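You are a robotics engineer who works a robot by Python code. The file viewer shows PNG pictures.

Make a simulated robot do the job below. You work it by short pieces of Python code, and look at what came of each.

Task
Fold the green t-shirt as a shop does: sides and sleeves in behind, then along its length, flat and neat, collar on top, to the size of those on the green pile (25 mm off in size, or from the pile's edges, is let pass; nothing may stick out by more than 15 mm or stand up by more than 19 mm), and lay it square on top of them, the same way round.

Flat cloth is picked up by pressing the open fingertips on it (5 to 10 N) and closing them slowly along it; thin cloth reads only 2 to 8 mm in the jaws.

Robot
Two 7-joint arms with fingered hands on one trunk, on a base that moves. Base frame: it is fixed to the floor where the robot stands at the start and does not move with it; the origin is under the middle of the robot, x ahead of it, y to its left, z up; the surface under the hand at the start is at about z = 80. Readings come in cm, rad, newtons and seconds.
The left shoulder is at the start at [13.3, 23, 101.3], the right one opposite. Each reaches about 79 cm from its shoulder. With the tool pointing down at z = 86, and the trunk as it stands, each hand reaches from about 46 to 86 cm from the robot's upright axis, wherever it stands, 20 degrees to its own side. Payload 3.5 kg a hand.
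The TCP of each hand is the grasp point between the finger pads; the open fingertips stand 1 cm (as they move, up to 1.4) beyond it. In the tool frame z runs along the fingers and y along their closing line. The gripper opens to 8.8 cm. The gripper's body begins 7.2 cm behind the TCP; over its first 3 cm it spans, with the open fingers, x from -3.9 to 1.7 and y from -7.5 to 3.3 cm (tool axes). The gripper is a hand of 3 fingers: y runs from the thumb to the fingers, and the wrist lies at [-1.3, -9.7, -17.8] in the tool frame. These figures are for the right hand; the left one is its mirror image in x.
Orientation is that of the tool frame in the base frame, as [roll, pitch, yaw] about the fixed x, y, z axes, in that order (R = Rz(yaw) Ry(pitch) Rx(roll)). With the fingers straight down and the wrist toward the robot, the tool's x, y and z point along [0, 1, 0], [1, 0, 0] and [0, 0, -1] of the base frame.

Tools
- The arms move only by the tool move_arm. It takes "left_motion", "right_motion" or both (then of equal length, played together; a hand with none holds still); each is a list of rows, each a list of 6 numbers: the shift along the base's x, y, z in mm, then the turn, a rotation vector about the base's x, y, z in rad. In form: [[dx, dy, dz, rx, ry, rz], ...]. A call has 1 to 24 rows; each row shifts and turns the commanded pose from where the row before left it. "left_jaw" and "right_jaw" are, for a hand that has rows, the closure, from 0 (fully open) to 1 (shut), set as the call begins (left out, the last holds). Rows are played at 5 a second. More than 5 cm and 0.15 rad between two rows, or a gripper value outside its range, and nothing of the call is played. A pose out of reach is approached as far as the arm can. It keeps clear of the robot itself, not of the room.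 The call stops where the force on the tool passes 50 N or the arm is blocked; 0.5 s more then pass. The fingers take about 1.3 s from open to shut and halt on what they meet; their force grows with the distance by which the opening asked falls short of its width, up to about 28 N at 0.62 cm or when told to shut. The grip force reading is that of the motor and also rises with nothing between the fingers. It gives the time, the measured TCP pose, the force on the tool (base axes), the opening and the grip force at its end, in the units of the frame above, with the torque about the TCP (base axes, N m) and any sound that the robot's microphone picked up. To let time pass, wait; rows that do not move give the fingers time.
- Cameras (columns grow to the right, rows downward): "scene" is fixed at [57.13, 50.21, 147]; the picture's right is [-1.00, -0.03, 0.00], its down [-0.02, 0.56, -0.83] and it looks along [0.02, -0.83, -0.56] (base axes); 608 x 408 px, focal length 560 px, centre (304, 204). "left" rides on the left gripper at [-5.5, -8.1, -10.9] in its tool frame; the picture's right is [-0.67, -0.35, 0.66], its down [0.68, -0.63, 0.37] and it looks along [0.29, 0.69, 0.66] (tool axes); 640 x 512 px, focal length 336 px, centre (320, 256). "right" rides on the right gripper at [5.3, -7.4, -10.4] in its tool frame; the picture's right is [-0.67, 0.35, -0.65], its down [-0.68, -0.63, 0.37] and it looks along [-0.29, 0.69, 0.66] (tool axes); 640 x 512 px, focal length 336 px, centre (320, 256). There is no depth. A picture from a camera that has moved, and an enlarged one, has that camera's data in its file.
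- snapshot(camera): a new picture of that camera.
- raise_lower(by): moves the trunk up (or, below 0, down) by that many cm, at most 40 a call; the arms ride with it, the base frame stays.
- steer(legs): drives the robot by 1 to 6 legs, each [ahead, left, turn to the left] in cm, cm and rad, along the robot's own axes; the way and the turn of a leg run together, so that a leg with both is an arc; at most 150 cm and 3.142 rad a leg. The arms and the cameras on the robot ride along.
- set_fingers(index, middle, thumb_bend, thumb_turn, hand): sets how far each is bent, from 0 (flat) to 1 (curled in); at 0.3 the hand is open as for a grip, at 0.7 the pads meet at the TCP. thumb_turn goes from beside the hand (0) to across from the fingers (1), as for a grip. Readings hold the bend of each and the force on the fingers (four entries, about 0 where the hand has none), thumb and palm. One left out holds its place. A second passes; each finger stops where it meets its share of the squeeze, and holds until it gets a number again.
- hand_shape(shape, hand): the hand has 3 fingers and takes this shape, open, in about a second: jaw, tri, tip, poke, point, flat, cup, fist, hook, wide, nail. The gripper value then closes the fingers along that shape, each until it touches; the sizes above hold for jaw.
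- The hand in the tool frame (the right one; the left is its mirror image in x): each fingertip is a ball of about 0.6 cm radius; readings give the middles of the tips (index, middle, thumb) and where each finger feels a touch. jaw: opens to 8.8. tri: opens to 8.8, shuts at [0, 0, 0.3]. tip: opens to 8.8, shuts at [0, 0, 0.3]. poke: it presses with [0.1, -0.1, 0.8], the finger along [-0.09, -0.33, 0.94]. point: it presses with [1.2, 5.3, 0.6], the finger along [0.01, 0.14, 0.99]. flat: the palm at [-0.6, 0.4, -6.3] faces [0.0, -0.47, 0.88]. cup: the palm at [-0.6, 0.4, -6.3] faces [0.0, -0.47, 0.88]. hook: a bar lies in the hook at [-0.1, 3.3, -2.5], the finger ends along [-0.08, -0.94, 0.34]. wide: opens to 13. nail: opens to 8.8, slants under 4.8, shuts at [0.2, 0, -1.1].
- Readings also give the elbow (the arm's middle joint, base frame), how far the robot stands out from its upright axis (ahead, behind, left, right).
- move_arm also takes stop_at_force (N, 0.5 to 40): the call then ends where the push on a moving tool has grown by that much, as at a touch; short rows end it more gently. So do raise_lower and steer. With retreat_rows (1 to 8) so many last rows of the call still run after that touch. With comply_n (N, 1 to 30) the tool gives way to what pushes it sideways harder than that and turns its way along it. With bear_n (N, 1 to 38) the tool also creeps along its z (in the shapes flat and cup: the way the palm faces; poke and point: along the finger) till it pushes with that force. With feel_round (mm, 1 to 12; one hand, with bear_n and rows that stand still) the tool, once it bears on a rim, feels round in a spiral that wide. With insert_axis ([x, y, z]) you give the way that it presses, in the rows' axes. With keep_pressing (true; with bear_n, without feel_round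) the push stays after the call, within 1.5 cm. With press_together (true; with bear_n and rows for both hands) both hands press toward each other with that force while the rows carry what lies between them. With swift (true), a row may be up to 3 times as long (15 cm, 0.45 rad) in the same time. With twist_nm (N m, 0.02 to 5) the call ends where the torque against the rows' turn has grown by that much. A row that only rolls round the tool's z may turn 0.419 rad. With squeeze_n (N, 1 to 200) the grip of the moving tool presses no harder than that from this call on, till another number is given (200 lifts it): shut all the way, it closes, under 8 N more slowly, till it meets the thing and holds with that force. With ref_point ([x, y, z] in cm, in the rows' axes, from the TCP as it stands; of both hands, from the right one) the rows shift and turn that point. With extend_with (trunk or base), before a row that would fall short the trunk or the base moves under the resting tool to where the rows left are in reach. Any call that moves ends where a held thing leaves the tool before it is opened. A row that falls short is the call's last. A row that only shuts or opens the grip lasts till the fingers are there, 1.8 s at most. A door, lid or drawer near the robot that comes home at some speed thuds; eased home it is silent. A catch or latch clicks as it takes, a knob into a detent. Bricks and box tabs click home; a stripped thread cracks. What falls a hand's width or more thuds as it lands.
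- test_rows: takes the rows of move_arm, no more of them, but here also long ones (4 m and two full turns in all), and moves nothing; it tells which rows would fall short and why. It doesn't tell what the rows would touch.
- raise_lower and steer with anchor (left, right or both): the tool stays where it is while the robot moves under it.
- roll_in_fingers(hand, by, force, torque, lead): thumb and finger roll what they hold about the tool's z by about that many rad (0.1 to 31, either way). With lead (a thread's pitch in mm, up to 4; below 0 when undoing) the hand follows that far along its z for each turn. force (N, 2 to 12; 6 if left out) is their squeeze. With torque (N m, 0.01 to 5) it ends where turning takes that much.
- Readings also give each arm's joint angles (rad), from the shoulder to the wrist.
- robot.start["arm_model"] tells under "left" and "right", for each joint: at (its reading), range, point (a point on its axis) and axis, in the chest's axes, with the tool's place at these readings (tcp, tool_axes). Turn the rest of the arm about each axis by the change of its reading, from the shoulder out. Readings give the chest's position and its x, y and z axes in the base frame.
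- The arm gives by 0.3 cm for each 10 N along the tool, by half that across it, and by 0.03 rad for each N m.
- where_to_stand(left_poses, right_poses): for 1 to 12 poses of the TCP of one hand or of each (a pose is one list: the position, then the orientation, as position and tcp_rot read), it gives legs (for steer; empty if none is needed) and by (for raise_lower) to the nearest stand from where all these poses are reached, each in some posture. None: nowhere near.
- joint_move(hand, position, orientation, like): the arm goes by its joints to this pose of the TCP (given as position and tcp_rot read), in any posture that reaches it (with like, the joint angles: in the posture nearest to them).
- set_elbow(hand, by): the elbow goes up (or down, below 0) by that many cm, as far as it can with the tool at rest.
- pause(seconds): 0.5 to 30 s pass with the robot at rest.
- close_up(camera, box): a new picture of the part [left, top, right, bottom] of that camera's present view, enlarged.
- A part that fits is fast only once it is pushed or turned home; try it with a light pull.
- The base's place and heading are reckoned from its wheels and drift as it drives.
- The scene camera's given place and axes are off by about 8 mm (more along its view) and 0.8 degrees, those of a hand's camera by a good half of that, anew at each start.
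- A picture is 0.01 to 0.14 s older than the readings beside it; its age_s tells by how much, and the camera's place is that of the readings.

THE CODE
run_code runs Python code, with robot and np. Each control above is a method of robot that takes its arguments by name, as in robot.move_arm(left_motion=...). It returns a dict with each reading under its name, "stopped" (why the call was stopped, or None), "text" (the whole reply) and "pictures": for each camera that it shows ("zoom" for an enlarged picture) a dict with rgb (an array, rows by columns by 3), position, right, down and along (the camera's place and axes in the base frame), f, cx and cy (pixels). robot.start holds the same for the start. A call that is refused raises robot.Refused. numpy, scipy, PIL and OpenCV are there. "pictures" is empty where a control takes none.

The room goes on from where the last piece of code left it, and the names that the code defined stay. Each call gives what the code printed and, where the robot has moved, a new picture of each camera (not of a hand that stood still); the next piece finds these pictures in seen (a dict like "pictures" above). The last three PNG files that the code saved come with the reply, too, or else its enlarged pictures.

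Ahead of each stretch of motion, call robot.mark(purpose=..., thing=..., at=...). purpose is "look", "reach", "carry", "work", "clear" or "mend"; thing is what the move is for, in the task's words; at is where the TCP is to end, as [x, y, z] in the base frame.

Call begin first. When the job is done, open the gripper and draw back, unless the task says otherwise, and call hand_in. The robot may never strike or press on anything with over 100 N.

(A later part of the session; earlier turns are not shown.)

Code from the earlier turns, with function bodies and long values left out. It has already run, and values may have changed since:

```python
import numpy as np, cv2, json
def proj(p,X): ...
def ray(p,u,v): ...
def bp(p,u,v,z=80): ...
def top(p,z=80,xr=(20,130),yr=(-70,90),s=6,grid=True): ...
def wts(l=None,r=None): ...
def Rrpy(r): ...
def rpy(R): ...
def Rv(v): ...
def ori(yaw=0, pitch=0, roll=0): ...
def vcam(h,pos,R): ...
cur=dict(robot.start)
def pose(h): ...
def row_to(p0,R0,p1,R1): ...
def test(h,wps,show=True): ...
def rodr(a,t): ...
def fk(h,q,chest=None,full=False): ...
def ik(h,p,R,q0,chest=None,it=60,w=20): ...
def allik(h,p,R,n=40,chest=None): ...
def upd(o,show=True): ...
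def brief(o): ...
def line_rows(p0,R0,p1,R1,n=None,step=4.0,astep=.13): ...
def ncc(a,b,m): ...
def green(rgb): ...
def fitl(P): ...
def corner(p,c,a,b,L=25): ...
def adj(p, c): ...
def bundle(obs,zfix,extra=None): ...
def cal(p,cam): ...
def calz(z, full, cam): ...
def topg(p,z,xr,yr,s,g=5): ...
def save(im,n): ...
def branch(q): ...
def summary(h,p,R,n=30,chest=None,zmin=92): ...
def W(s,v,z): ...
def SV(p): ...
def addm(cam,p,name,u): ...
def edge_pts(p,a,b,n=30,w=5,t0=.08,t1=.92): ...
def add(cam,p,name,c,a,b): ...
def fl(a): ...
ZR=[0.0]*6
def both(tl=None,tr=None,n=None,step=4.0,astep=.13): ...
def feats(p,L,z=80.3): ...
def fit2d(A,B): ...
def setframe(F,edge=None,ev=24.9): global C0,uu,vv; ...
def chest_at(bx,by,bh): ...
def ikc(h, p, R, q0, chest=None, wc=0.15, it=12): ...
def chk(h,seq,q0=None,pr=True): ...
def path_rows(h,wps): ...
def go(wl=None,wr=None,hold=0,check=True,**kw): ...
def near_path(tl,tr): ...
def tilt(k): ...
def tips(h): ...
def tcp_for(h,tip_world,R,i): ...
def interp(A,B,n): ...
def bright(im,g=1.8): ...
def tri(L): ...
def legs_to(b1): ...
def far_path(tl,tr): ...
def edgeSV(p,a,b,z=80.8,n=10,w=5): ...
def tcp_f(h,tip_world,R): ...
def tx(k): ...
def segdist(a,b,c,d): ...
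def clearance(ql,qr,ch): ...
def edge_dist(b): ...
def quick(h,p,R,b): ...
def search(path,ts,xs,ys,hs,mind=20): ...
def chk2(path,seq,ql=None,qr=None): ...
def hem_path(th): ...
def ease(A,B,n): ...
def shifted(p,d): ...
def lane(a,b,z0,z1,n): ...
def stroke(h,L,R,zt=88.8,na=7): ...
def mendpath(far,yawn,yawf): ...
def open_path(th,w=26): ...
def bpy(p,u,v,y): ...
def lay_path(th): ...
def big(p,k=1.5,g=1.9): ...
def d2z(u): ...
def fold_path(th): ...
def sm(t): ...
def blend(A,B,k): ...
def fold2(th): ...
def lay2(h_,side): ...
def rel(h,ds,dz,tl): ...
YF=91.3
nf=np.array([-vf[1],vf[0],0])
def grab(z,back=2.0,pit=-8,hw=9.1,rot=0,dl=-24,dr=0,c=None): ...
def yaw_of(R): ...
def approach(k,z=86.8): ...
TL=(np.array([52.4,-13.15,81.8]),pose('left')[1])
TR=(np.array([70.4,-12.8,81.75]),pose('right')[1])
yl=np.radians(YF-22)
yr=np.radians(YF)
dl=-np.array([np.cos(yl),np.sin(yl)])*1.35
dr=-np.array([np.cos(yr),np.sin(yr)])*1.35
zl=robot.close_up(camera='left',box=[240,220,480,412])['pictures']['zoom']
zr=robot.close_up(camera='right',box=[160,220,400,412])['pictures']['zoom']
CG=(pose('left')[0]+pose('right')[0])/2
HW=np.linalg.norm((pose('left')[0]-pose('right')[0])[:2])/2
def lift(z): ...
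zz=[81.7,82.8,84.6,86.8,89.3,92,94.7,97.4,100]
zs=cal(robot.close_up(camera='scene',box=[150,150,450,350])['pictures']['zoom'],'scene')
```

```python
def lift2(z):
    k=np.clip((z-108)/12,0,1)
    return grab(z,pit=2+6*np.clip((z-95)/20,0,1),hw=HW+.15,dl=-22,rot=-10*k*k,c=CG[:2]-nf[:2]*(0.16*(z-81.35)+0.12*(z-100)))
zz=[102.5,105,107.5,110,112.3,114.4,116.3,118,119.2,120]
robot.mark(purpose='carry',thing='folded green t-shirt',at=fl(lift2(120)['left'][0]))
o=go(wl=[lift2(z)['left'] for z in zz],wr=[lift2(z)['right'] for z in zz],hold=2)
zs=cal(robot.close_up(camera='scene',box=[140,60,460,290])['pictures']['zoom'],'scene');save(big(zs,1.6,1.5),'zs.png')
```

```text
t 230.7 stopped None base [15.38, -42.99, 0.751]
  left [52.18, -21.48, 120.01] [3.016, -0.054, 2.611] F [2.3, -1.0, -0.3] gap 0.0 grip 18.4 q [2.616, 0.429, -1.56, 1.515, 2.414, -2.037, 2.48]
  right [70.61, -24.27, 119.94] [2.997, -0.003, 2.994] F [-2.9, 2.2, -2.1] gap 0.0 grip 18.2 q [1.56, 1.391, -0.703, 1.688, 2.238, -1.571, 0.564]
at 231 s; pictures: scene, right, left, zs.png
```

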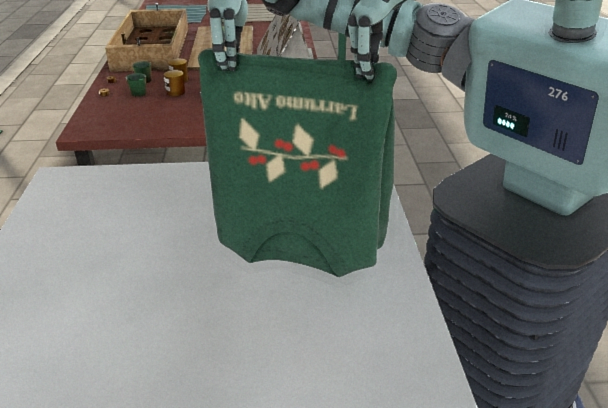

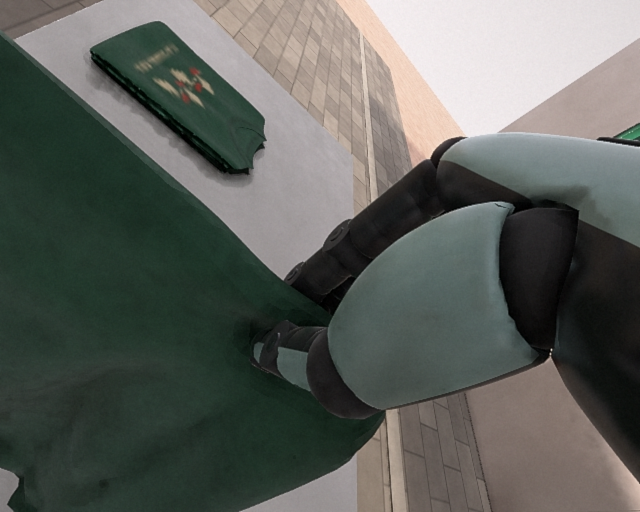

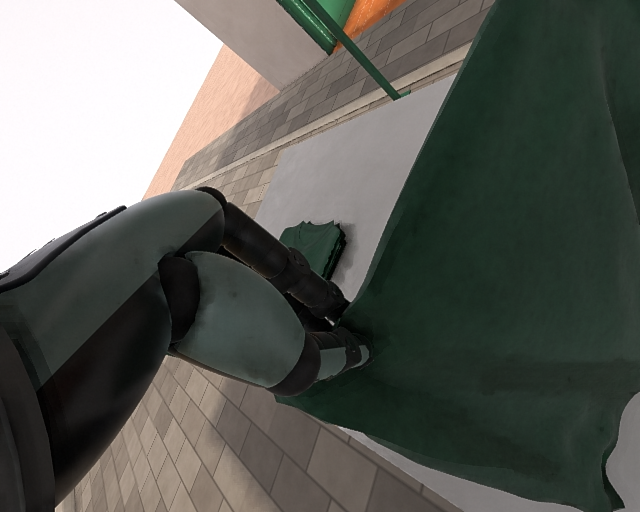

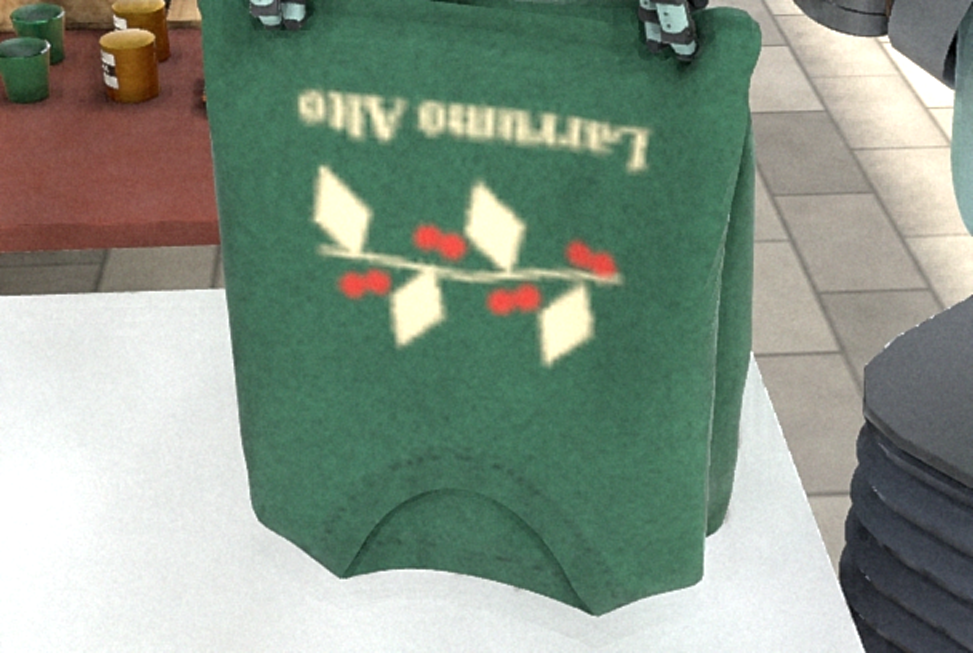

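```python
zs=cal(robot.close_up(camera='scene',box=[120,40,480,282])['pictures']['zoom'],'scene');ZH=zs
pL,pR=pose('left')[0],pose('right')[0];cen=(pL+pR)/2+[0,.6,0];ex=(pR-pL);ex[2]=0;ex/=np.linalg.norm(ex);en=np.array([-ex[1],ex[0],0])
def plane_img(p,off,vr=(-20,20),zr=(-38,6),s=20,cen=cen):
    V,Z=np.meshgrid(np.arange(vr[0],vr[1],1/s),np.arange(zr[1],zr[0],-1/s))
    X=cen+V[...,None]*ex+off*en+Z[...,None]*np.array([0,0,1.])
    uv,d=proj(p,X);uv[d<1]=-10
    im=cv2.remap(np.ascontiguousarray(p['rgb']).astype(np.uint8),uv[...,0].astype(np.float32),uv[...,1].astype(np.float32),cv2.INTER_LINEAR)
    im=bright(im,1.7);ov=im.copy()
    for v in range(vr[0],vr[1],5): c=int((v-vr[0])*s);cv2.line(ov,(c,0),(c,im.shape[0]),(255,255,0),1)
    for z in range(-35,6,5): r=int((zr[1]-z)*s);cv2.line(ov,(0,r),(im.shape[1],r),(255,255,0),1)
    im=(im*.6+ov*.4).astype(np.uint8)
    for v in range(vr[0],vr[1],5): cv2.putText(im,str(v),(int((v-vr[0])*s)+2,12),0,.45,(255,0,0),1)
    for z in range(-35,6,5): cv2.putText(im,str(z),(2,int((zr[1]-z)*s)-2),0,.45,(255,0,0),1)
    return im
save(plane_img(zs,1.0),'h1.png')
pl=cal(robot.snapshot(camera='left')['pictures']['left'],'left');pr=cal(robot.snapshot(camera='right')['pictures']['right'],'right')
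c2=(pL+pR)/2
save(np.hstack([plane_img(pl,-1.5,s=15,cen=c2),plane_img(pr,-1.5,s=15,cen=c2)]),'h2.png')
print(pl['position'],pr['position'])
```

```text
[ 52.59752003 -32.86529191 129.69056137] [ 64.73737941 -30.88582577 128.06834886]
at 232 s; pictures: h1.png, h2.png
```

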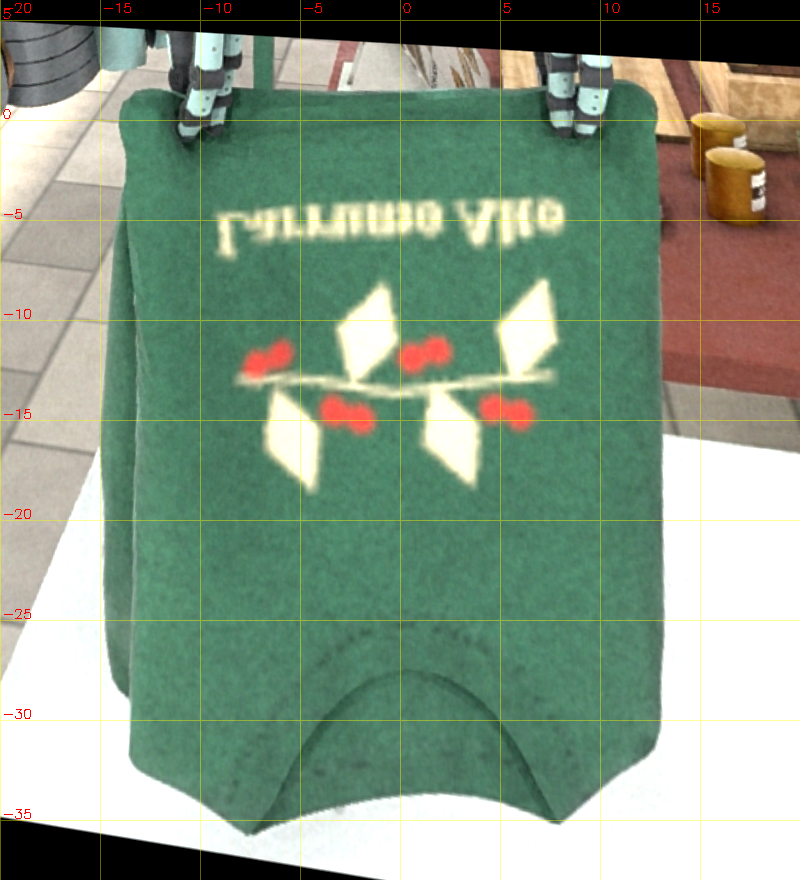

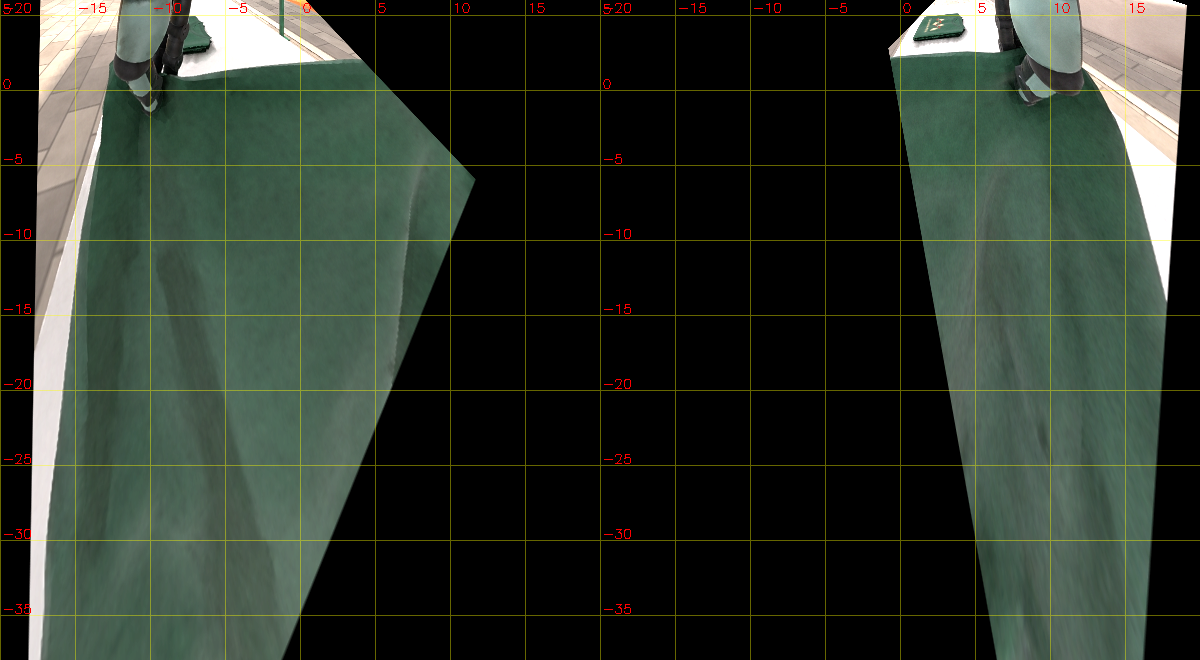

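```python
B=tuple(cur['robot x, y, heading'])
c0=(pose('left')[0]+pose('right')[0])/2
rot1=np.degrees(B[2])-YF;c1=np.array(B[:2])+42*np.array([np.cos(B[2]),np.sin(B[2])])
def turn(k): return grab(120+1.0*k,pit=8*(1-k)+0*k,hw=HW+.15,dl=-22,rot=-10+(rot1+10)*k,c=c0[:2]+(c1-c0[:2])*k)
ql,qr=chk2(turn,[(k,B) for k in(.2,.4,.6,.8,1)])
B4=(-1.5,45.6,0.035)
def place(x,z,pit,y=45.6,yaw=2.0,x0=56):
    return grab(z,pit=pit,hw=HW+.15,dl=-22,rot=yaw-YF,c=np.array([x,y+(x-x0)*np.tan(np.radians(yaw))]))
seq=[place(40.5,121,0),place(52,121,8),place(64,120.5,18),place(75,119,28),place(76,116.5,30),place(71.5,111.5,30),place(64,107.5,30),place(56.5,103,30),place(50,97,30),place(45.4,91.5,32),place(42,86.5,35),place(41,85.3,35)]
ql,qr=chk2(None,[(P,B4) for P in seq],ql,qr)
```

```text
0.2 [ 15.38 -42.99   0.75] L err 0.0 m 0.47 [ 2.5  0.6 -1.4  1.7  2.3 -2.   2.4] ez 137 | R err 0.0 m 0.71 [ 1.6  1.4 -0.7  1.8  2.2 -1.6  0.9] ez 122 | clear 19
0.4 [ 15.38 -42.99   0.75] L err 0.0 m 0.58 [ 2.4  0.8 -1.3  1.9  2.2 -2.   2.2] ez 135 | R err 0.0 m 0.60 [ 1.7  1.3 -0.8  1.9  2.1 -1.7  1.2] ez 123 | clear 19
0.6 [ 15.38 -42.99   0.75] L err 0.0 m 0.56 [ 2.3  0.9 -1.2  2.   2.2 -1.9  2.1] ez 133 | R err 0.0 m 0.53 [ 1.9  1.3 -0.9  2.   2.2 -1.9  1.5] ez 125 | clear 19
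0.8 [ 15.38 -42.99   0.75] L err 0.0 m 0.50 [ 2.2  1.1 -1.1  2.   2.2 -1.9  1.8] ez 131 | R err 0.0 m 0.50 [ 2.1  1.2 -1.1  2.   2.2 -1.9  1.8] ez 129 | clear 19
1 [ 15.38 -42.99   0.75] L err 0.0 m 0.50 [ 2.   1.2 -1.   2.   2.3 -1.8  1.6] ez 128 | R err 0.0 m 0.50 [ 2.3  1.1 -1.2  2.   2.3 -2.   2.1] ez 132 | clear 19
 [-1.50e+00  4.56e+01  4.00e-02] L err 0.0 m 0.52 [ 2.1  1.1 -1.   2.   2.2 -1.8  1.6] ez 129 | R err 0.0 m 0.47 [ 2.2  1.2 -1.2  2.   2.3 -2.   2. ] ez 132 | clear 19
 [-1.50e+00  4.56e+01  4.00e-02] L err 0.0 m 0.81 [ 1.9  1.  -1.   1.7  1.9 -1.8  1.3] ez 125 | R err 0.0 m 0.74 [ 2.   1.1 -1.1  1.8  1.9 -1.9  1.8] ez 128 | clear 19
 [-1.50e+00  4.56e+01  4.00e-02] L err 0.0 m 1.17 [ 1.8  0.8 -0.9  1.3  1.5 -1.5  1. ] ez 121 | R err 0.0 m 1.10 [ 1.9  0.9 -1.   1.4  1.5 -1.7  1.5] ez 123 | clear 19
 [-1.50e+00  4.56e+01  4.00e-02] L err 0.0 m 0.76 [ 1.8  0.5 -0.8  0.8  1.2 -1.1  0.5] ez 119 | R err 0.0 m 0.90 [ 1.8  0.6 -1.   0.9  1.1 -1.2  1.1] ez 120 | clear 19
 [-1.50e+00  4.56e+01  4.00e-02] L err 0.0 m 0.78 [ 1.7  0.5 -0.8  0.8  1.1 -1.   0.5] ez 117 | R err 0.0 m 0.91 [ 1.7  0.6 -0.9  0.9  1.  -1.2  1.1] ez 118 | clear 19
 [-1.50e+00  4.56e+01  4.00e-02] L err 0.0 m 1.04 [ 1.6  0.6 -0.8  1.3  1.  -1.2  0.8] ez 113 | R err 0.0 m 1.11 [ 1.6  0.7 -0.9  1.3  0.9 -1.3  1.4] ez 113 | clear 19
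 [-1.50e+00  4.56e+01  4.00e-02] L err 0.0 m 0.83 [ 1.4  0.8 -0.8  1.7  0.9 -1.4  1.1] ez 109 | R err 0.0 m 0.76 [ 1.4  0.8 -0.9  1.7  0.9 -1.6  1.6] ez 109 | clear 19
 [-1.50e+00  4.56e+01  4.00e-02] L err 0.0 m 0.49 [ 1.2  0.8 -0.8  2.   0.9 -1.5  1.3] ez 105 | R err 0.0 m 0.44 [ 1.2  0.8 -0.8  2.1  0.9 -1.8  1.8] ez 105 | clear 19
 [-1.50e+00  4.56e+01  4.00e-02] L err 0.0 m 0.27 [ 1.   0.8 -0.8  2.2  0.7 -1.7  1.4] ez 100 | R err 0.0 m 0.23 [ 0.9  0.8 -0.8  2.3  0.7 -2.   1.9] ez 98 | clear 19
 [-1.50e+00  4.56e+01  4.00e-02] L err 0.0 m 0.17 [ 0.8  0.7 -0.9  2.3  0.4 -1.7  1.4] ez 94 | R err 0.0 m 0.14 [ 0.7  0.7 -0.9  2.4  0.4 -1.9  1.8] ez 92 | clear 19
 [-1.50e+00  4.56e+01  4.00e-02] L err 0.0 m 0.18 [ 0.5  0.7 -1.   2.3  0.1 -1.5  1.4] ez 90 | R err 0.0 m 0.16 [ 0.5  0.7 -1.   2.4 -0.  -1.8  1.8] ez 89 | clear 19
 [-1.50e+00  4.56e+01  4.00e-02] L err 0.0 m 0.18 [ 0.5  0.6 -1.   2.3 -0.  -1.5  1.3] ez 88 | R err 0.0 m 0.17 [ 0.4  0.6 -0.9  2.3 -0.1 -1.7  1.7] ez 87 | clear 19
at 232 s; pictures: none, as the robot has not moved
```

```python
robot.mark(purpose='carry',thing='folded green t-shirt',at=[39,54.8,121])
ks=[sm(k) for k in np.arange(1,10)/9]
o=go(wl=[turn(k)['left'] for k in ks],wr=[turn(k)['right'] for k in ks])
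zs=cal(robot.close_up(camera='scene',box=[200,60,560,302])['pictures']['zoom'],'scene');ZH2=zs;save(big(zs,1.6,1.5),'zs.png')
HP=(pose('left'),pose('right'));PLh=cal(robot.snapshot(camera='left')['pictures']['left'],'left');PRh=cal(robot.snapshot(camera='right')['pictures']['right'],'right')
B4=(-3,45.6,0.035);print(legs_to(B4))
```

```text
t 233.8 stopped None base [15.38, -42.99, 0.751]
  left [39.51, -7.39, 120.88] [3.138, 0.003, 1.937] F [3.2, -3.8, -0.2] gap 0.0 grip 17.8 q [2.087, 1.203, -1.054, 2.035, 2.264, -1.805, 1.574]
  right [52.34, -20.97, 121.06] [3.136, 0.005, 2.32] F [-3.1, 2.6, -1.6] gap 0.0 grip 17.6 q [2.258, 1.131, -1.223, 2.025, 2.33, -2.018, 2.084]
[[17.31526707572045, 90.80232002260294, -0.716]]
at 235 s; pictures: scene, right, left, zs.png
```

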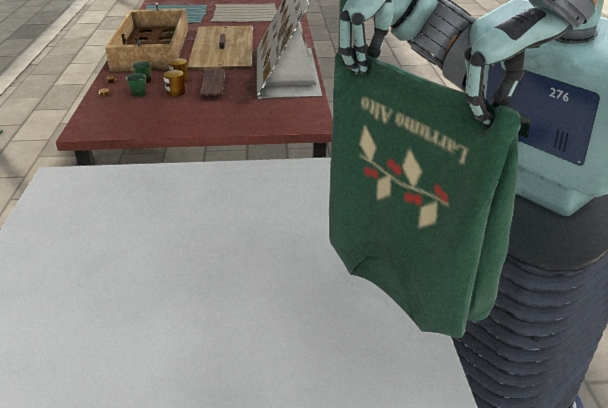

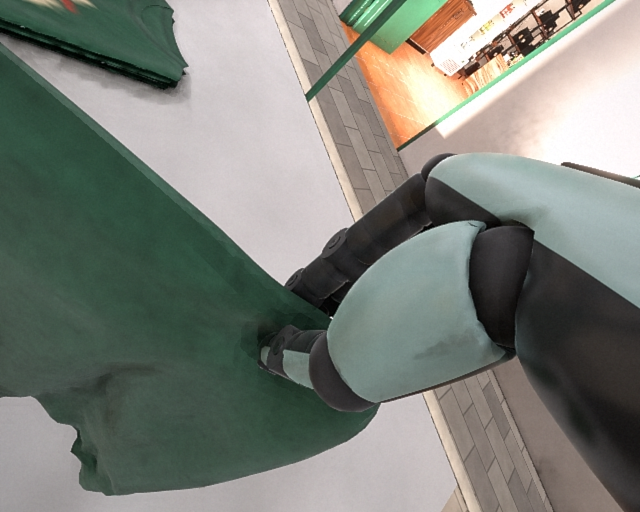

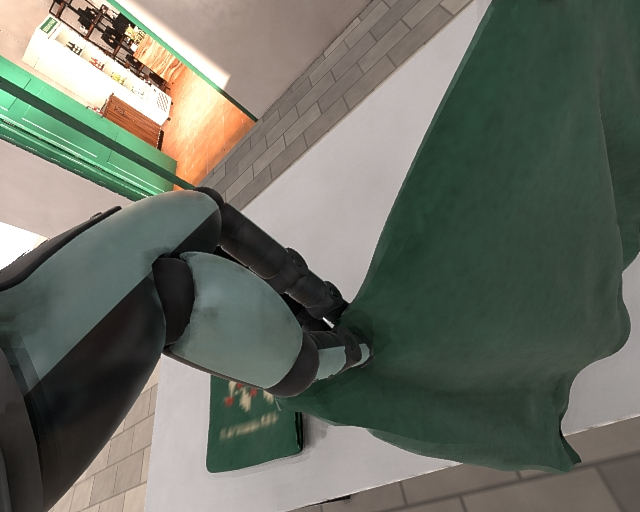

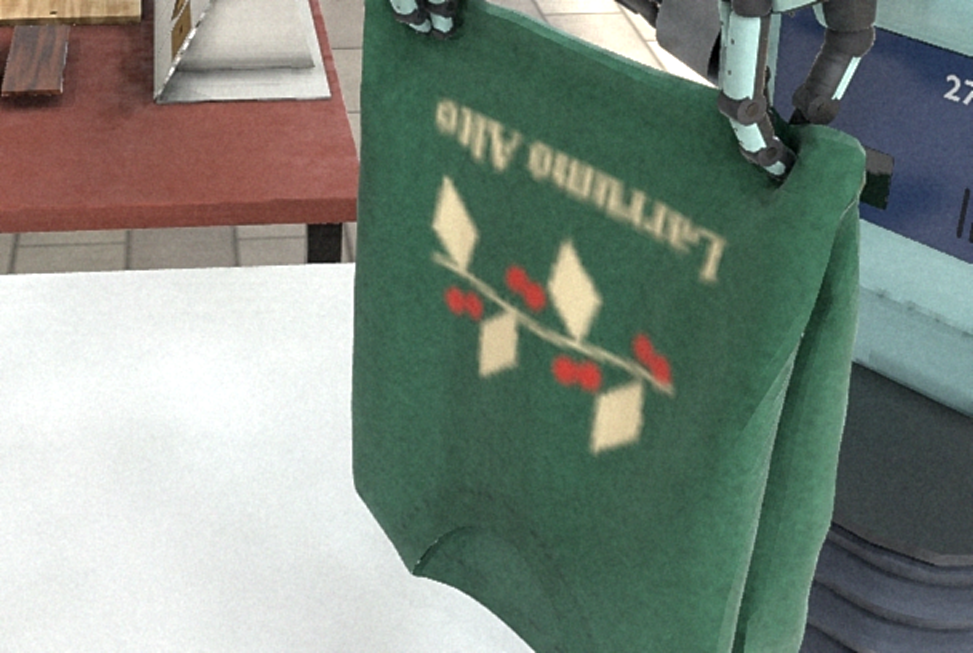

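```python
ps2=cal(robot.snapshot(camera='scene')['pictures']['scene'],'scene')
def packframe(pL,pR,d=(0,.6,0)):
    c=(pL+pR)/2+np.array(d);e=pR-pL;e[2]=0;e/=np.linalg.norm(e);return c,np.array([e,[-e[1],e[0],0],[0,0,1]])
def inframe(p,F):
    c,M=F;q=dict(p);q['position']=M@(np.array(p['position'])-c)
    for k in('right','down','along'):q[k]=M@np.array(p[k])
    return q
F1=packframe(pL,pR);F2=packframe(HP[0][0],HP[1][0])
A=inframe(ps2,F1);Bq=inframe(ps2,F2)
for n,a,b in[('collar far',(249,262),(353,274)),('collar near',(339.5,276.5),(421,331)),('sh far',(220,243),(330,241)),('sh near',(375,265),(462,337)),('hem near',(380,249),(478,320)),('leaf tip',(268.7,182),(377.5,199)),('leaf tip2',(321,189.5),(420,228))]:
    X,e=tri([(A,a),(Bq,b)]);print(n,X.round(1),e)
F2h=packframe(HP[0][0],HP[1][0],(0,0,0));Lh=inframe(PLh,F2h);Rh=inframe(PRh,F2h)
for z in(-27,-29,-31):
    print(z,'L',[bp(Lh,*u,z)[:2].round(1).tolist() for u in[(580,462),(563,430),(570,380),(628,345),(622,280),(640,250)]])
    print(z,'R',[bp(Rh,*u,z)[:2].round(1).tolist() for u in[(105,495),(80,485),(72,445),(50,412),(30,397),(0,397)]])
zs=cal(robot.close_up(camera='scene',box=[390,230,560,345])['pictures']['zoom'],'scene');save(big(zs,1.5,1.6),'zs.png')
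zl=robot.close_up(camera='left',box=[440,230,640,490])['pictures']['zoom'];zr=robot.close_up(camera='right',box=[0,330,220,506])['pictures']['zoom']
save(np.hstack([big(zl,1.1,2.2),big(zr,1.1,2.2)]),'zl.png')
```

```text
collar far [  8.    0.3 -35.4] [0.12, 0.12]
collar near [ -8.    2.9 -33.9] [0.04, 0.04]
sh far [ 12.4   1.5 -30.7] [0.29, 0.29]
sh near [-13.5   1.3 -31.9] [0.1, 0.1]
hem near [-13.9  -1.3 -30.4] [0.29, 0.29]
leaf tip [  3.7   0.9 -18.2] [0.18, 0.18]
leaf tip2 [ -4.5   1.6 -18.2] [0.09, 0.09]
-27 L [[-11.3, -6.9], [-9.9, -5.0], [-5.8, -3.8], [-1.0, -6.0], [4.2, -3.6], [7.3, -3.7]]
-27 R [[13.8, -5.9], [11.6, -6.0], [9.1, -4.2], [6.1, -3.1], [4.2, -3.0], [2.7, -3.9]]
-29 L [[-11.5, -6.7], [-10.0, -4.8], [-5.7, -3.5], [-0.7, -5.8], [4.8, -3.3], [8.1, -3.4]]
-29 R [[14.3, -5.8], [12.0, -6.0], [9.4, -4.1], [6.2, -2.9], [4.2, -2.8], [2.6, -3.7]]
-31 L [[-11.8, -6.6], [-10.1, -4.5], [-5.7, -3.2], [-0.3, -5.6], [5.4, -3.0], [8.8, -3.1]]
-31 R [[14.8, -5.8], [12.4, -6.0], [9.7, -3.9], [6.3, -2.7], [4.2, -2.6], [2.5, -3.6]]
at 235 s; pictures: zs.png, zl.png
```

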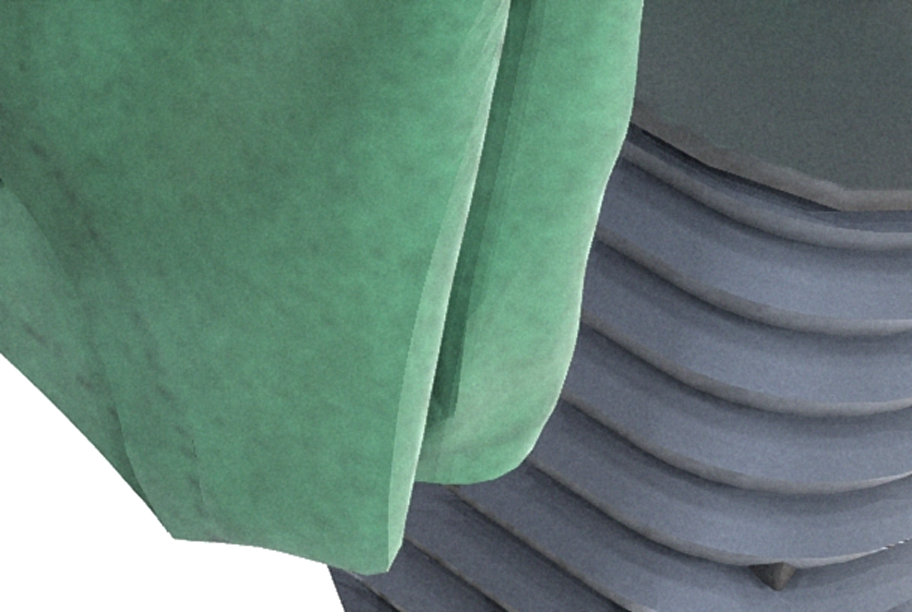

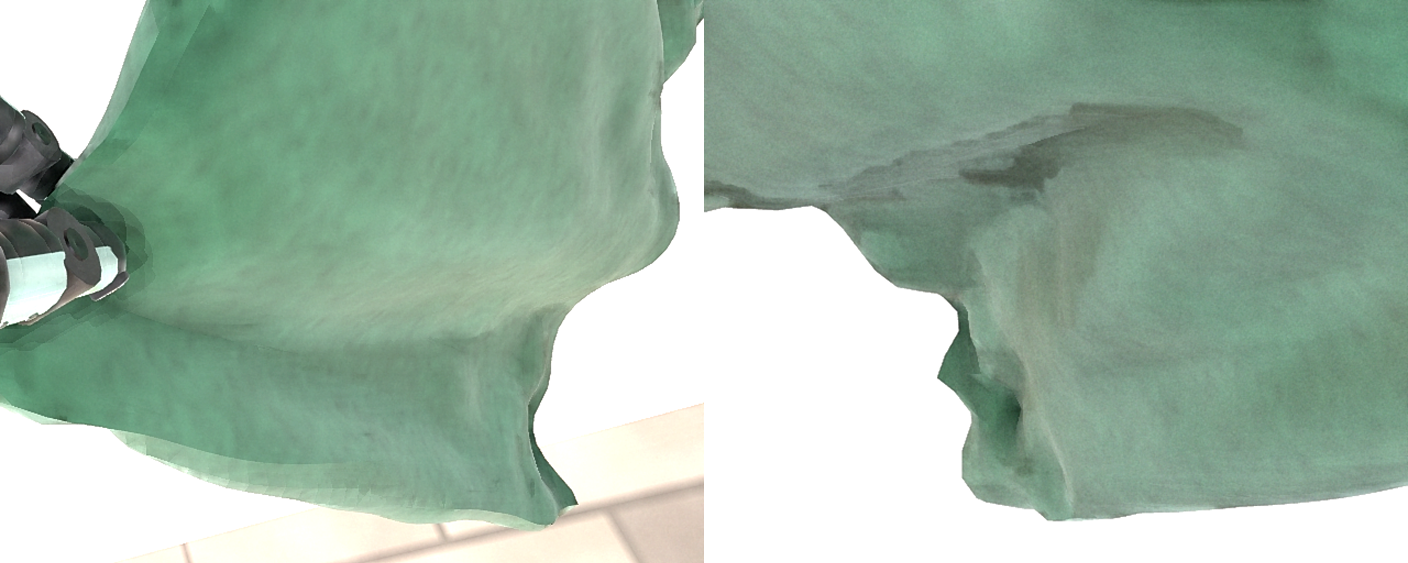

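```python
o=upd(robot.steer(legs=legs_to(B4)));print([l for l in o['text'].split('\n') if 'short' in l or 'bump' in l])
pl=cal(robot.snapshot(camera='left')['pictures']['left'],'left');pr=cal(robot.snapshot(camera='right')['pictures']['right'],'right')
a=topg(pl,83.3,(25,85),(20,72),12);b=topg(pr,83.3,(25,85),(20,72),12);save(bright(np.hstack([a,b]),1.6),'t1.png');print(pl['position'],pr['position'])
```

```text
t 240.4 stopped None base [-3.02, 46.14, 0.041]
  left [38.15, 57.2, 120.93] [3.138, 0.002, 1.222] F [-1.0, -5.0, 0.0] gap 0.0 grip 17.7 q [2.089, 1.203, -1.056, 2.035, 2.265, -1.805, 1.576]
  right [38.92, 38.55, 121.05] [3.136, 0.003, 1.604] F [-0.6, 4.0, -1.1] gap 0.0 grip 17.6 q [2.258, 1.131, -1.223, 2.025, 2.33, -2.018, 2.084]
[]
[ 28.58618935  54.80926338 131.93956178] [ 31.93144868  43.64608785 130.76520797]
at 241 s; pictures: scene, right, left, t1.png
```

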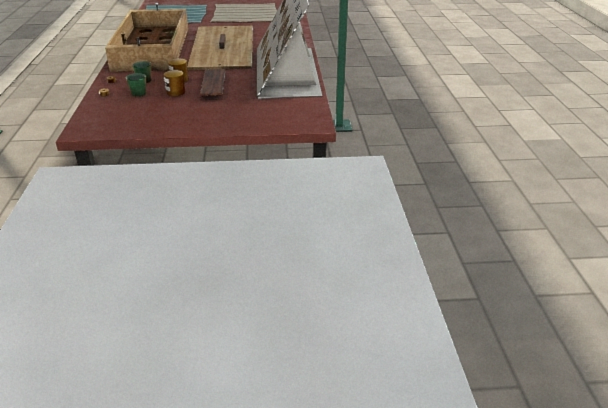

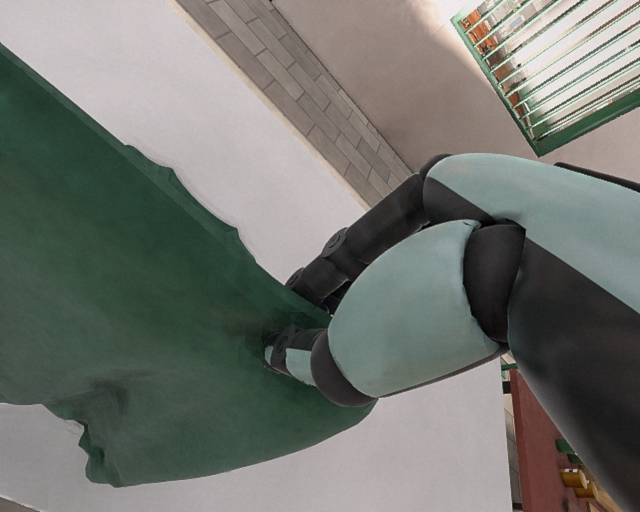

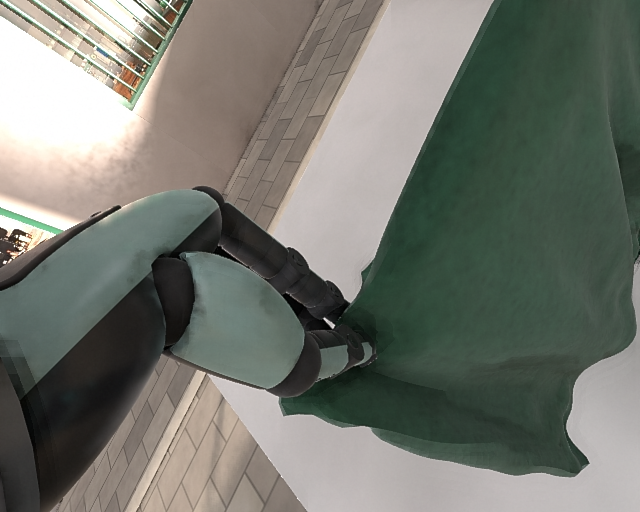

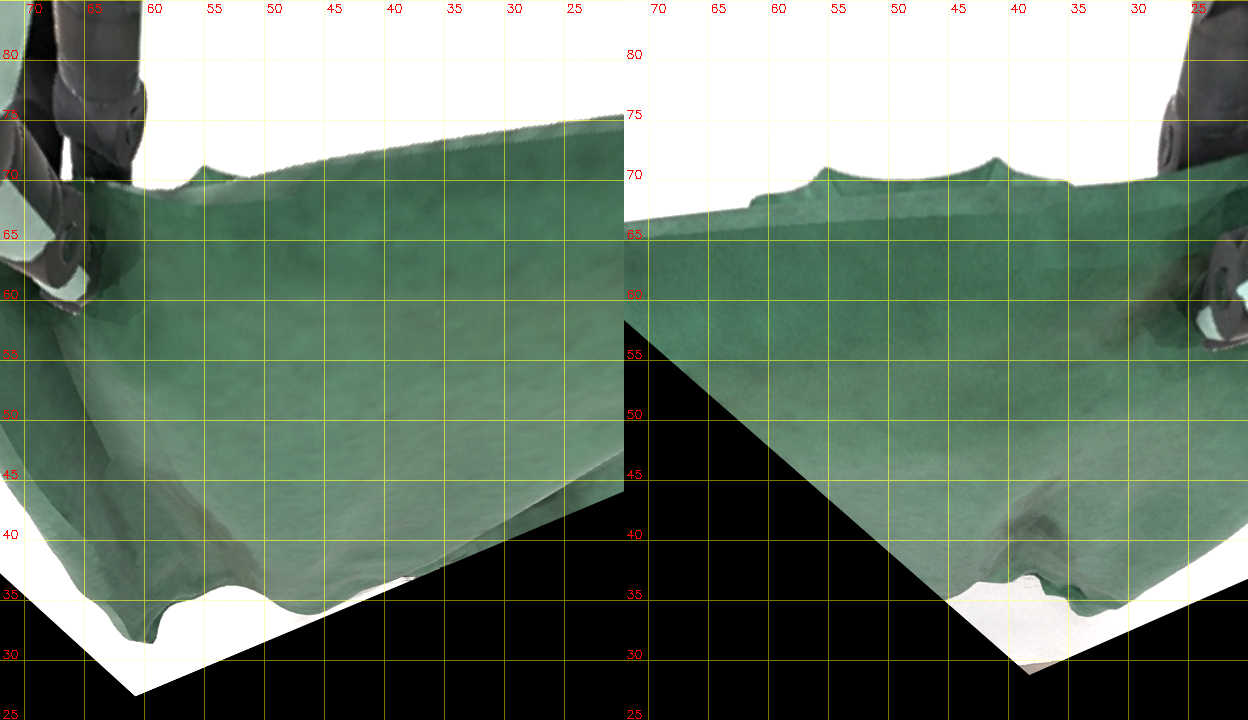

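```python
zr=cal(robot.close_up(camera='right',box=[110,130,290,274])['pictures']['zoom'],'right');zl=cal(robot.close_up(camera='left',box=[330,230,410,294])['pictures']['zoom'],'left')
a=topg(zr,83.3,(62,78),(30,66),28,2);save(bright(a,1.8),'t1.png')
def line_dir(P): 
    P=np.array(P)[:,:2];d=np.linalg.svd(P-P.mean(0))[2][0];return P.mean(0).round(1),round(float(np.degrees(np.arctan2(d[1],d[0]))%180),2)
for nm,p,a_,b_ in [('far edge R',pr,(176,4),(362,207)),('far edge L',pl,(388,3),(283,218)),('right end R',pr,(506,385),(511,508)),('left end L',pl,(212,378),(303,508)),('near edge R',pr,(2,499),(36,510))]:
    E=edge_pts(p,a_,b_,20,4);P=[bp(p,*(u+.5),80.08) for u in E];print(nm,line_dir(P))
# earlier whole view of the pile
a=topg(PRh,83.3,(30,80),(25,68),14);b=topg(PLh,83.3,(30,80),(25,68),14);save(bright(np.hstack([a,b]),1.6),'t2.png')
```

```text
far edge R (array([112.5,  55.3]), 95.36)
far edge L (array([114.4,  18.3]), 96.93)
right end R (array([ 90.6, -62.4]), 0.88)
left end L (array([75.3, 96.5]), 7.05)
near edge R (array([29.6, 36.9]), 96.69)
at 241 s; pictures: t1.png, t2.png
```

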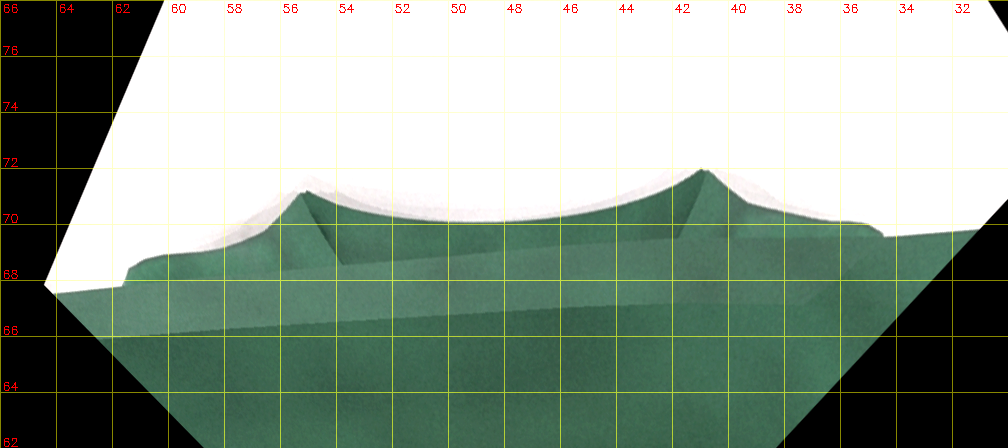

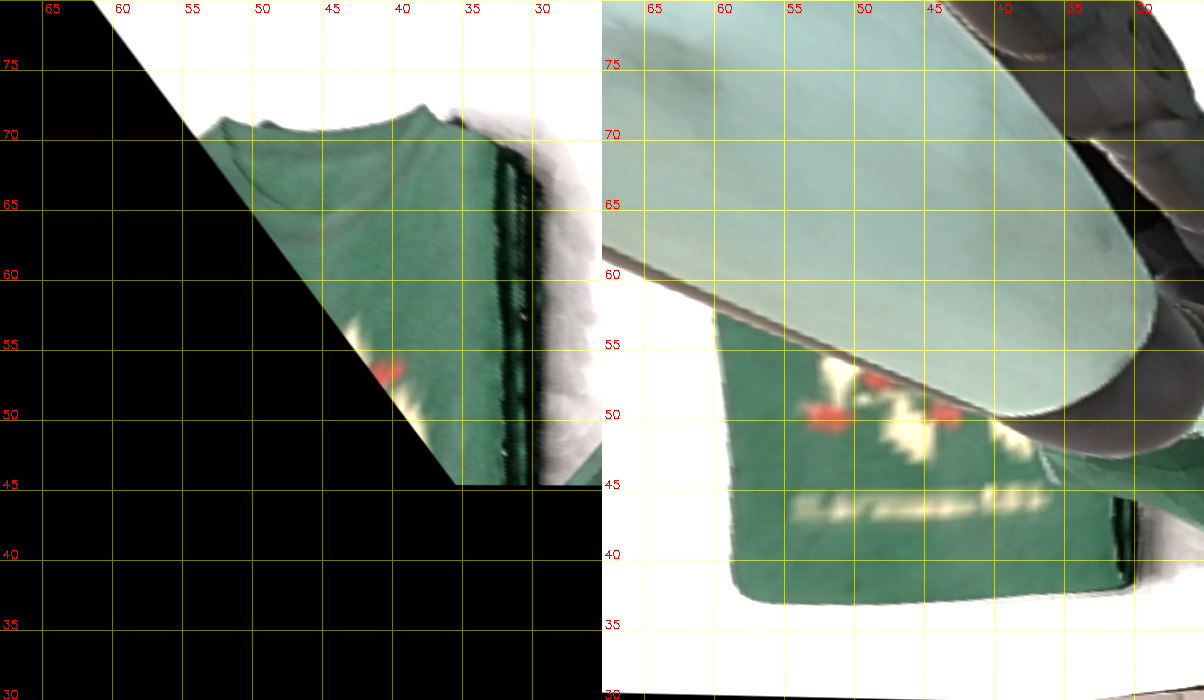

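```python
PY=2.6
def place(x,z,pit,dy=0,hw=None):
    return grab(z,pit=pit,hw=HW+.15 if hw is None else hw,dl=-22,rot=PY-YF,c=np.array([x,47.0+dy+(x-54)*np.tan(np.radians(PY))]))
robot.mark(purpose='carry',thing='folded green t-shirt',at=fl(place(38.2,85.3,35)['left'][0]))
P0=dict(left=pose('left'),right=pose('right'));P1=place(74.6,119.8,29)
N=14;ks=[sm(k) for k in np.arange(1,N+1)/N]
def outp(k,h):
    p_,R_=blend(P0[h],P1[h],k);p_[2]=121-1.2*np.clip((k-.85)/.15,0,1);return p_,R_
wl=[outp(k,'left') for k in ks];wr=[outp(k,'right') for k in ks]
land=[(75,117.8,30),(74.9,116,30),(74.4,114.4,30),(73.1,113.2,30),(71.1,112.3,30),(68.8,111.4,30),(66.4,110.5,30),(64,109.5,30),(61.5,108.5,30),(59,107.5,30),(56.5,106.3,30),(54,105.1,30),(51.6,103.8,30),(49.4,102.3,30)]
t=robot.test_rows(left_motion=path_rows('left',wl+[place(*a)['left'] for a in land[:10]]),right_motion=path_rows('right',wr+[place(*a)['right'] for a in land[:10]]))['text'];print(t[:200])
assert 'fall short' not in t
o=go(wl=wl,wr=wr,hold=1)
```

```text
every row is in reach
left fingertips at the last pose, as now bent (base frame): [[58.6, 56.0, 107.2], [58.9, 57.4, 107.4], [57.5, 56.7, 106.5]]
right fingertips at the last pose, as now bent (base f
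t 244.7 stopped None base [-3.03, 46.12, 0.041]
  left [74.26, 57.26, 119.72] [2.669, -0.179, 1.274] F [0.2, -5.0, -1.7] gap 0.0 grip 18.5 q [1.874, 0.539, -0.965, 0.707, 1.323, -1.018, 0.469]
  right [75.06, 38.75, 119.85] [2.635, 0.0, 1.613] F [0.1, 2.9, 0.2] gap 0.0 grip 17.9 q [1.894, 0.592, -1.103, 0.813, 1.159, -1.131, 1.079]
at 245 s; pictures: scene, right, left
```

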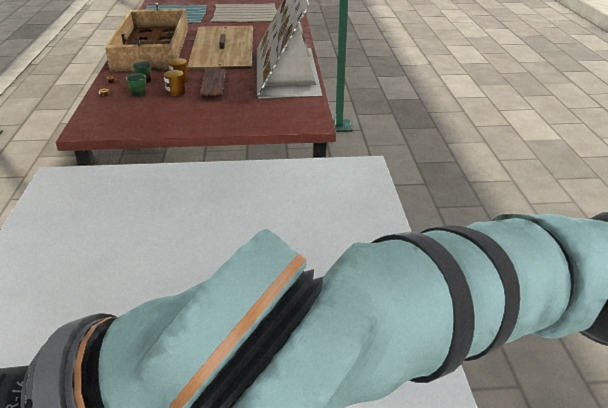

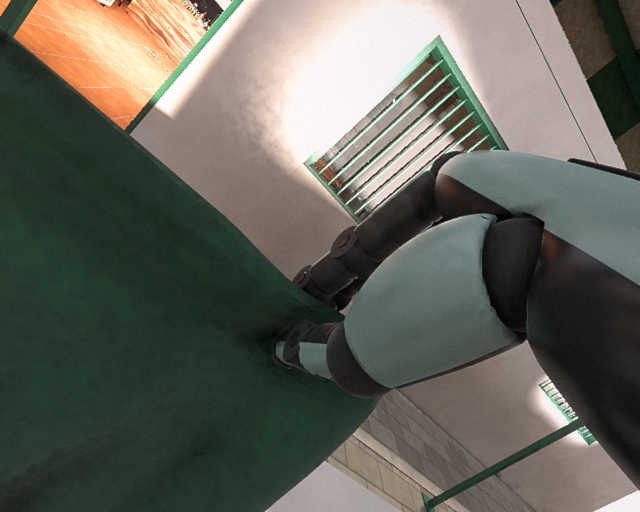

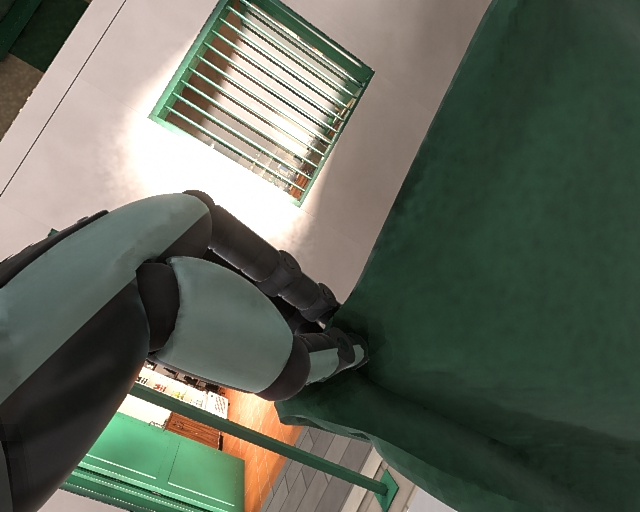

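```python
land=[(74.8,117.8,29),(74.7,116,29),(74.2,114.4,28),(72.9,113.1,27),(71.0,112.2,25),(68.8,111.3,23),(66.4,110.4,21),(64,109.5,18),(61.5,108.5,16),(59,107.5,13),(56.6,106.3,11),(54.3,105.1,8),(52.2,103.8,6),(50.4,102.4,5)]
o=go(wl=[place(*a)['left'] for a in land],wr=[place(*a)['right'] for a in land],hold=1)
pl=cal(robot.snapshot(camera='left')['pictures']['left'],'left');pr=cal(robot.snapshot(camera='right')['pictures']['right'],'right')
a=topg(pl,84.5,(35,85),(25,70),14);b=topg(pr,84.5,(35,85),(25,70),14);save(bright(np.hstack([a,b]),1.6),'t1.png');print(pl['position'],pr['position'])
```

```text
t 249.9 stopped None base [-3.03, 46.12, 0.041]
  left [49.92, 56.15, 102.45] [3.058, -0.035, 1.235] F [-0.2, -4.1, -0.8] gap 0.0 grip 18.1 q [1.569, 0.984, -1.098, 1.97, 1.499, -1.525, 1.449]
  right [50.8, 37.54, 102.3] [3.054, -0.003, 1.618] F [0.8, 1.7, -1.1] gap 0.0 grip 17.6 q [1.662, 1.023, -1.222, 2.009, 1.525, -1.705, 1.915]
[ 39.47801239  53.50784441 112.55376394] [ 42.8010122   42.35816352 111.5708858 ]
at 250 s; pictures: scene, right, left, t1.png
```

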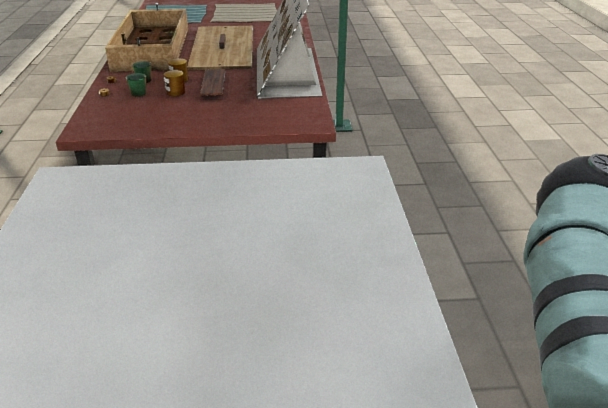

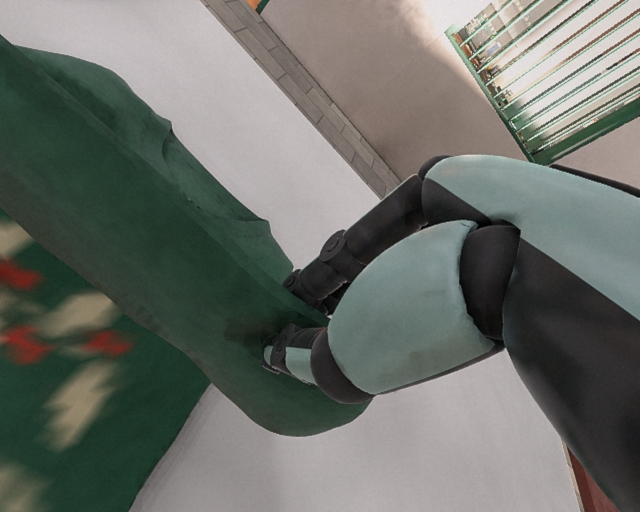

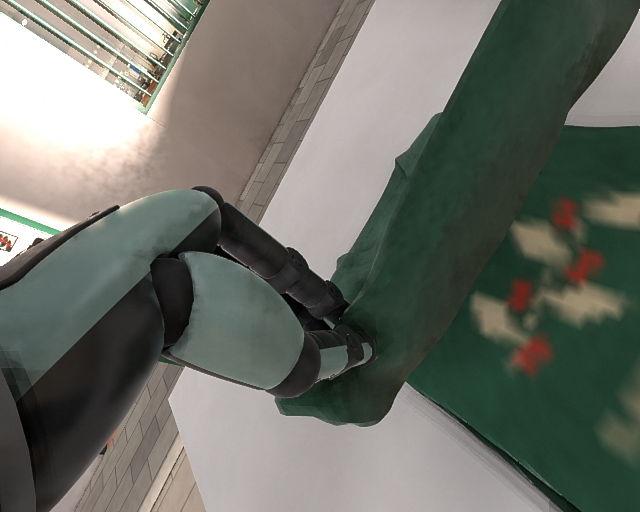

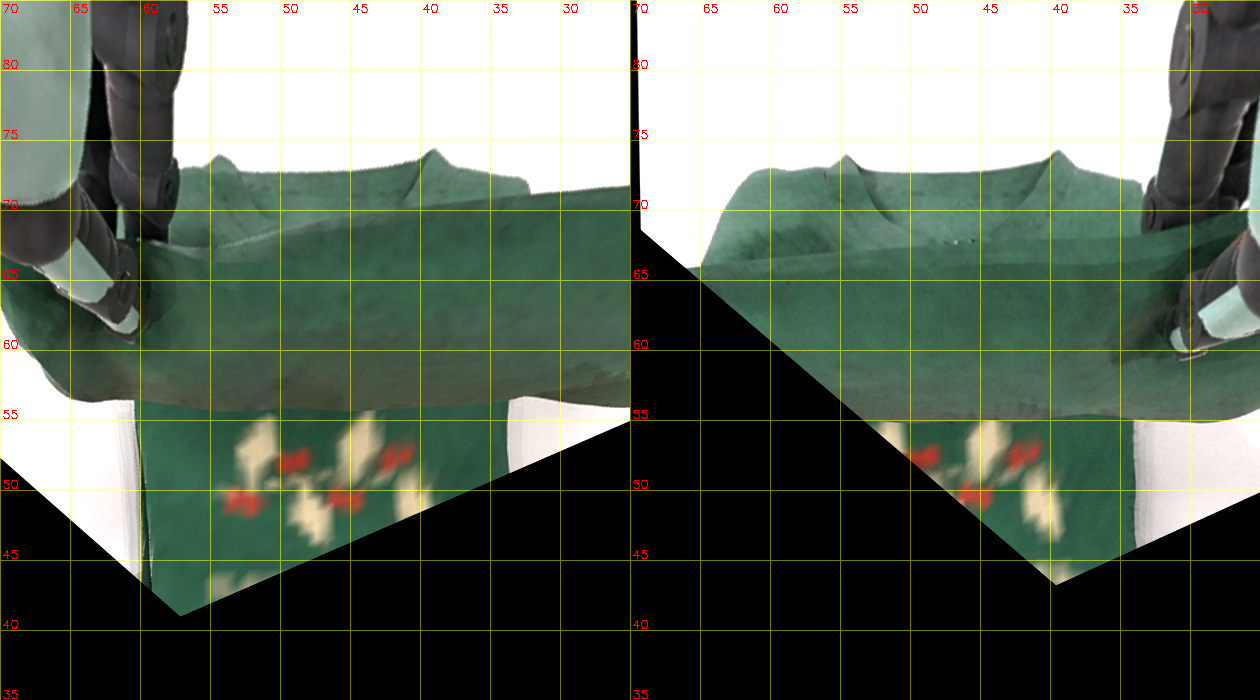

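```python
zr=cal(robot.close_up(camera='right',box=[0,20,320,276])['pictures']['zoom'],'right');save(big(zr,1.5,2),'zr.png')
zl=cal(robot.close_up(camera='left',box=[300,90,520,330])['pictures']['zoom'],'left');save(big(zl,1.5,2),'zl.png')
for n,a,b in[('collar L',(338,260),(171,121.5)),('collar R',(395,158.5),(269,220.5))]:
    print(n,tri([(pl,a),(pr,b)]))
```

```text
collar L (array([73.78843859, 54.408754  , 84.51862805]), [0.09, 0.09])
collar R (array([73.73165794, 39.39785945, 85.06896044]), [0.05, 0.05])
at 250 s; pictures: zr.png, zl.png
```

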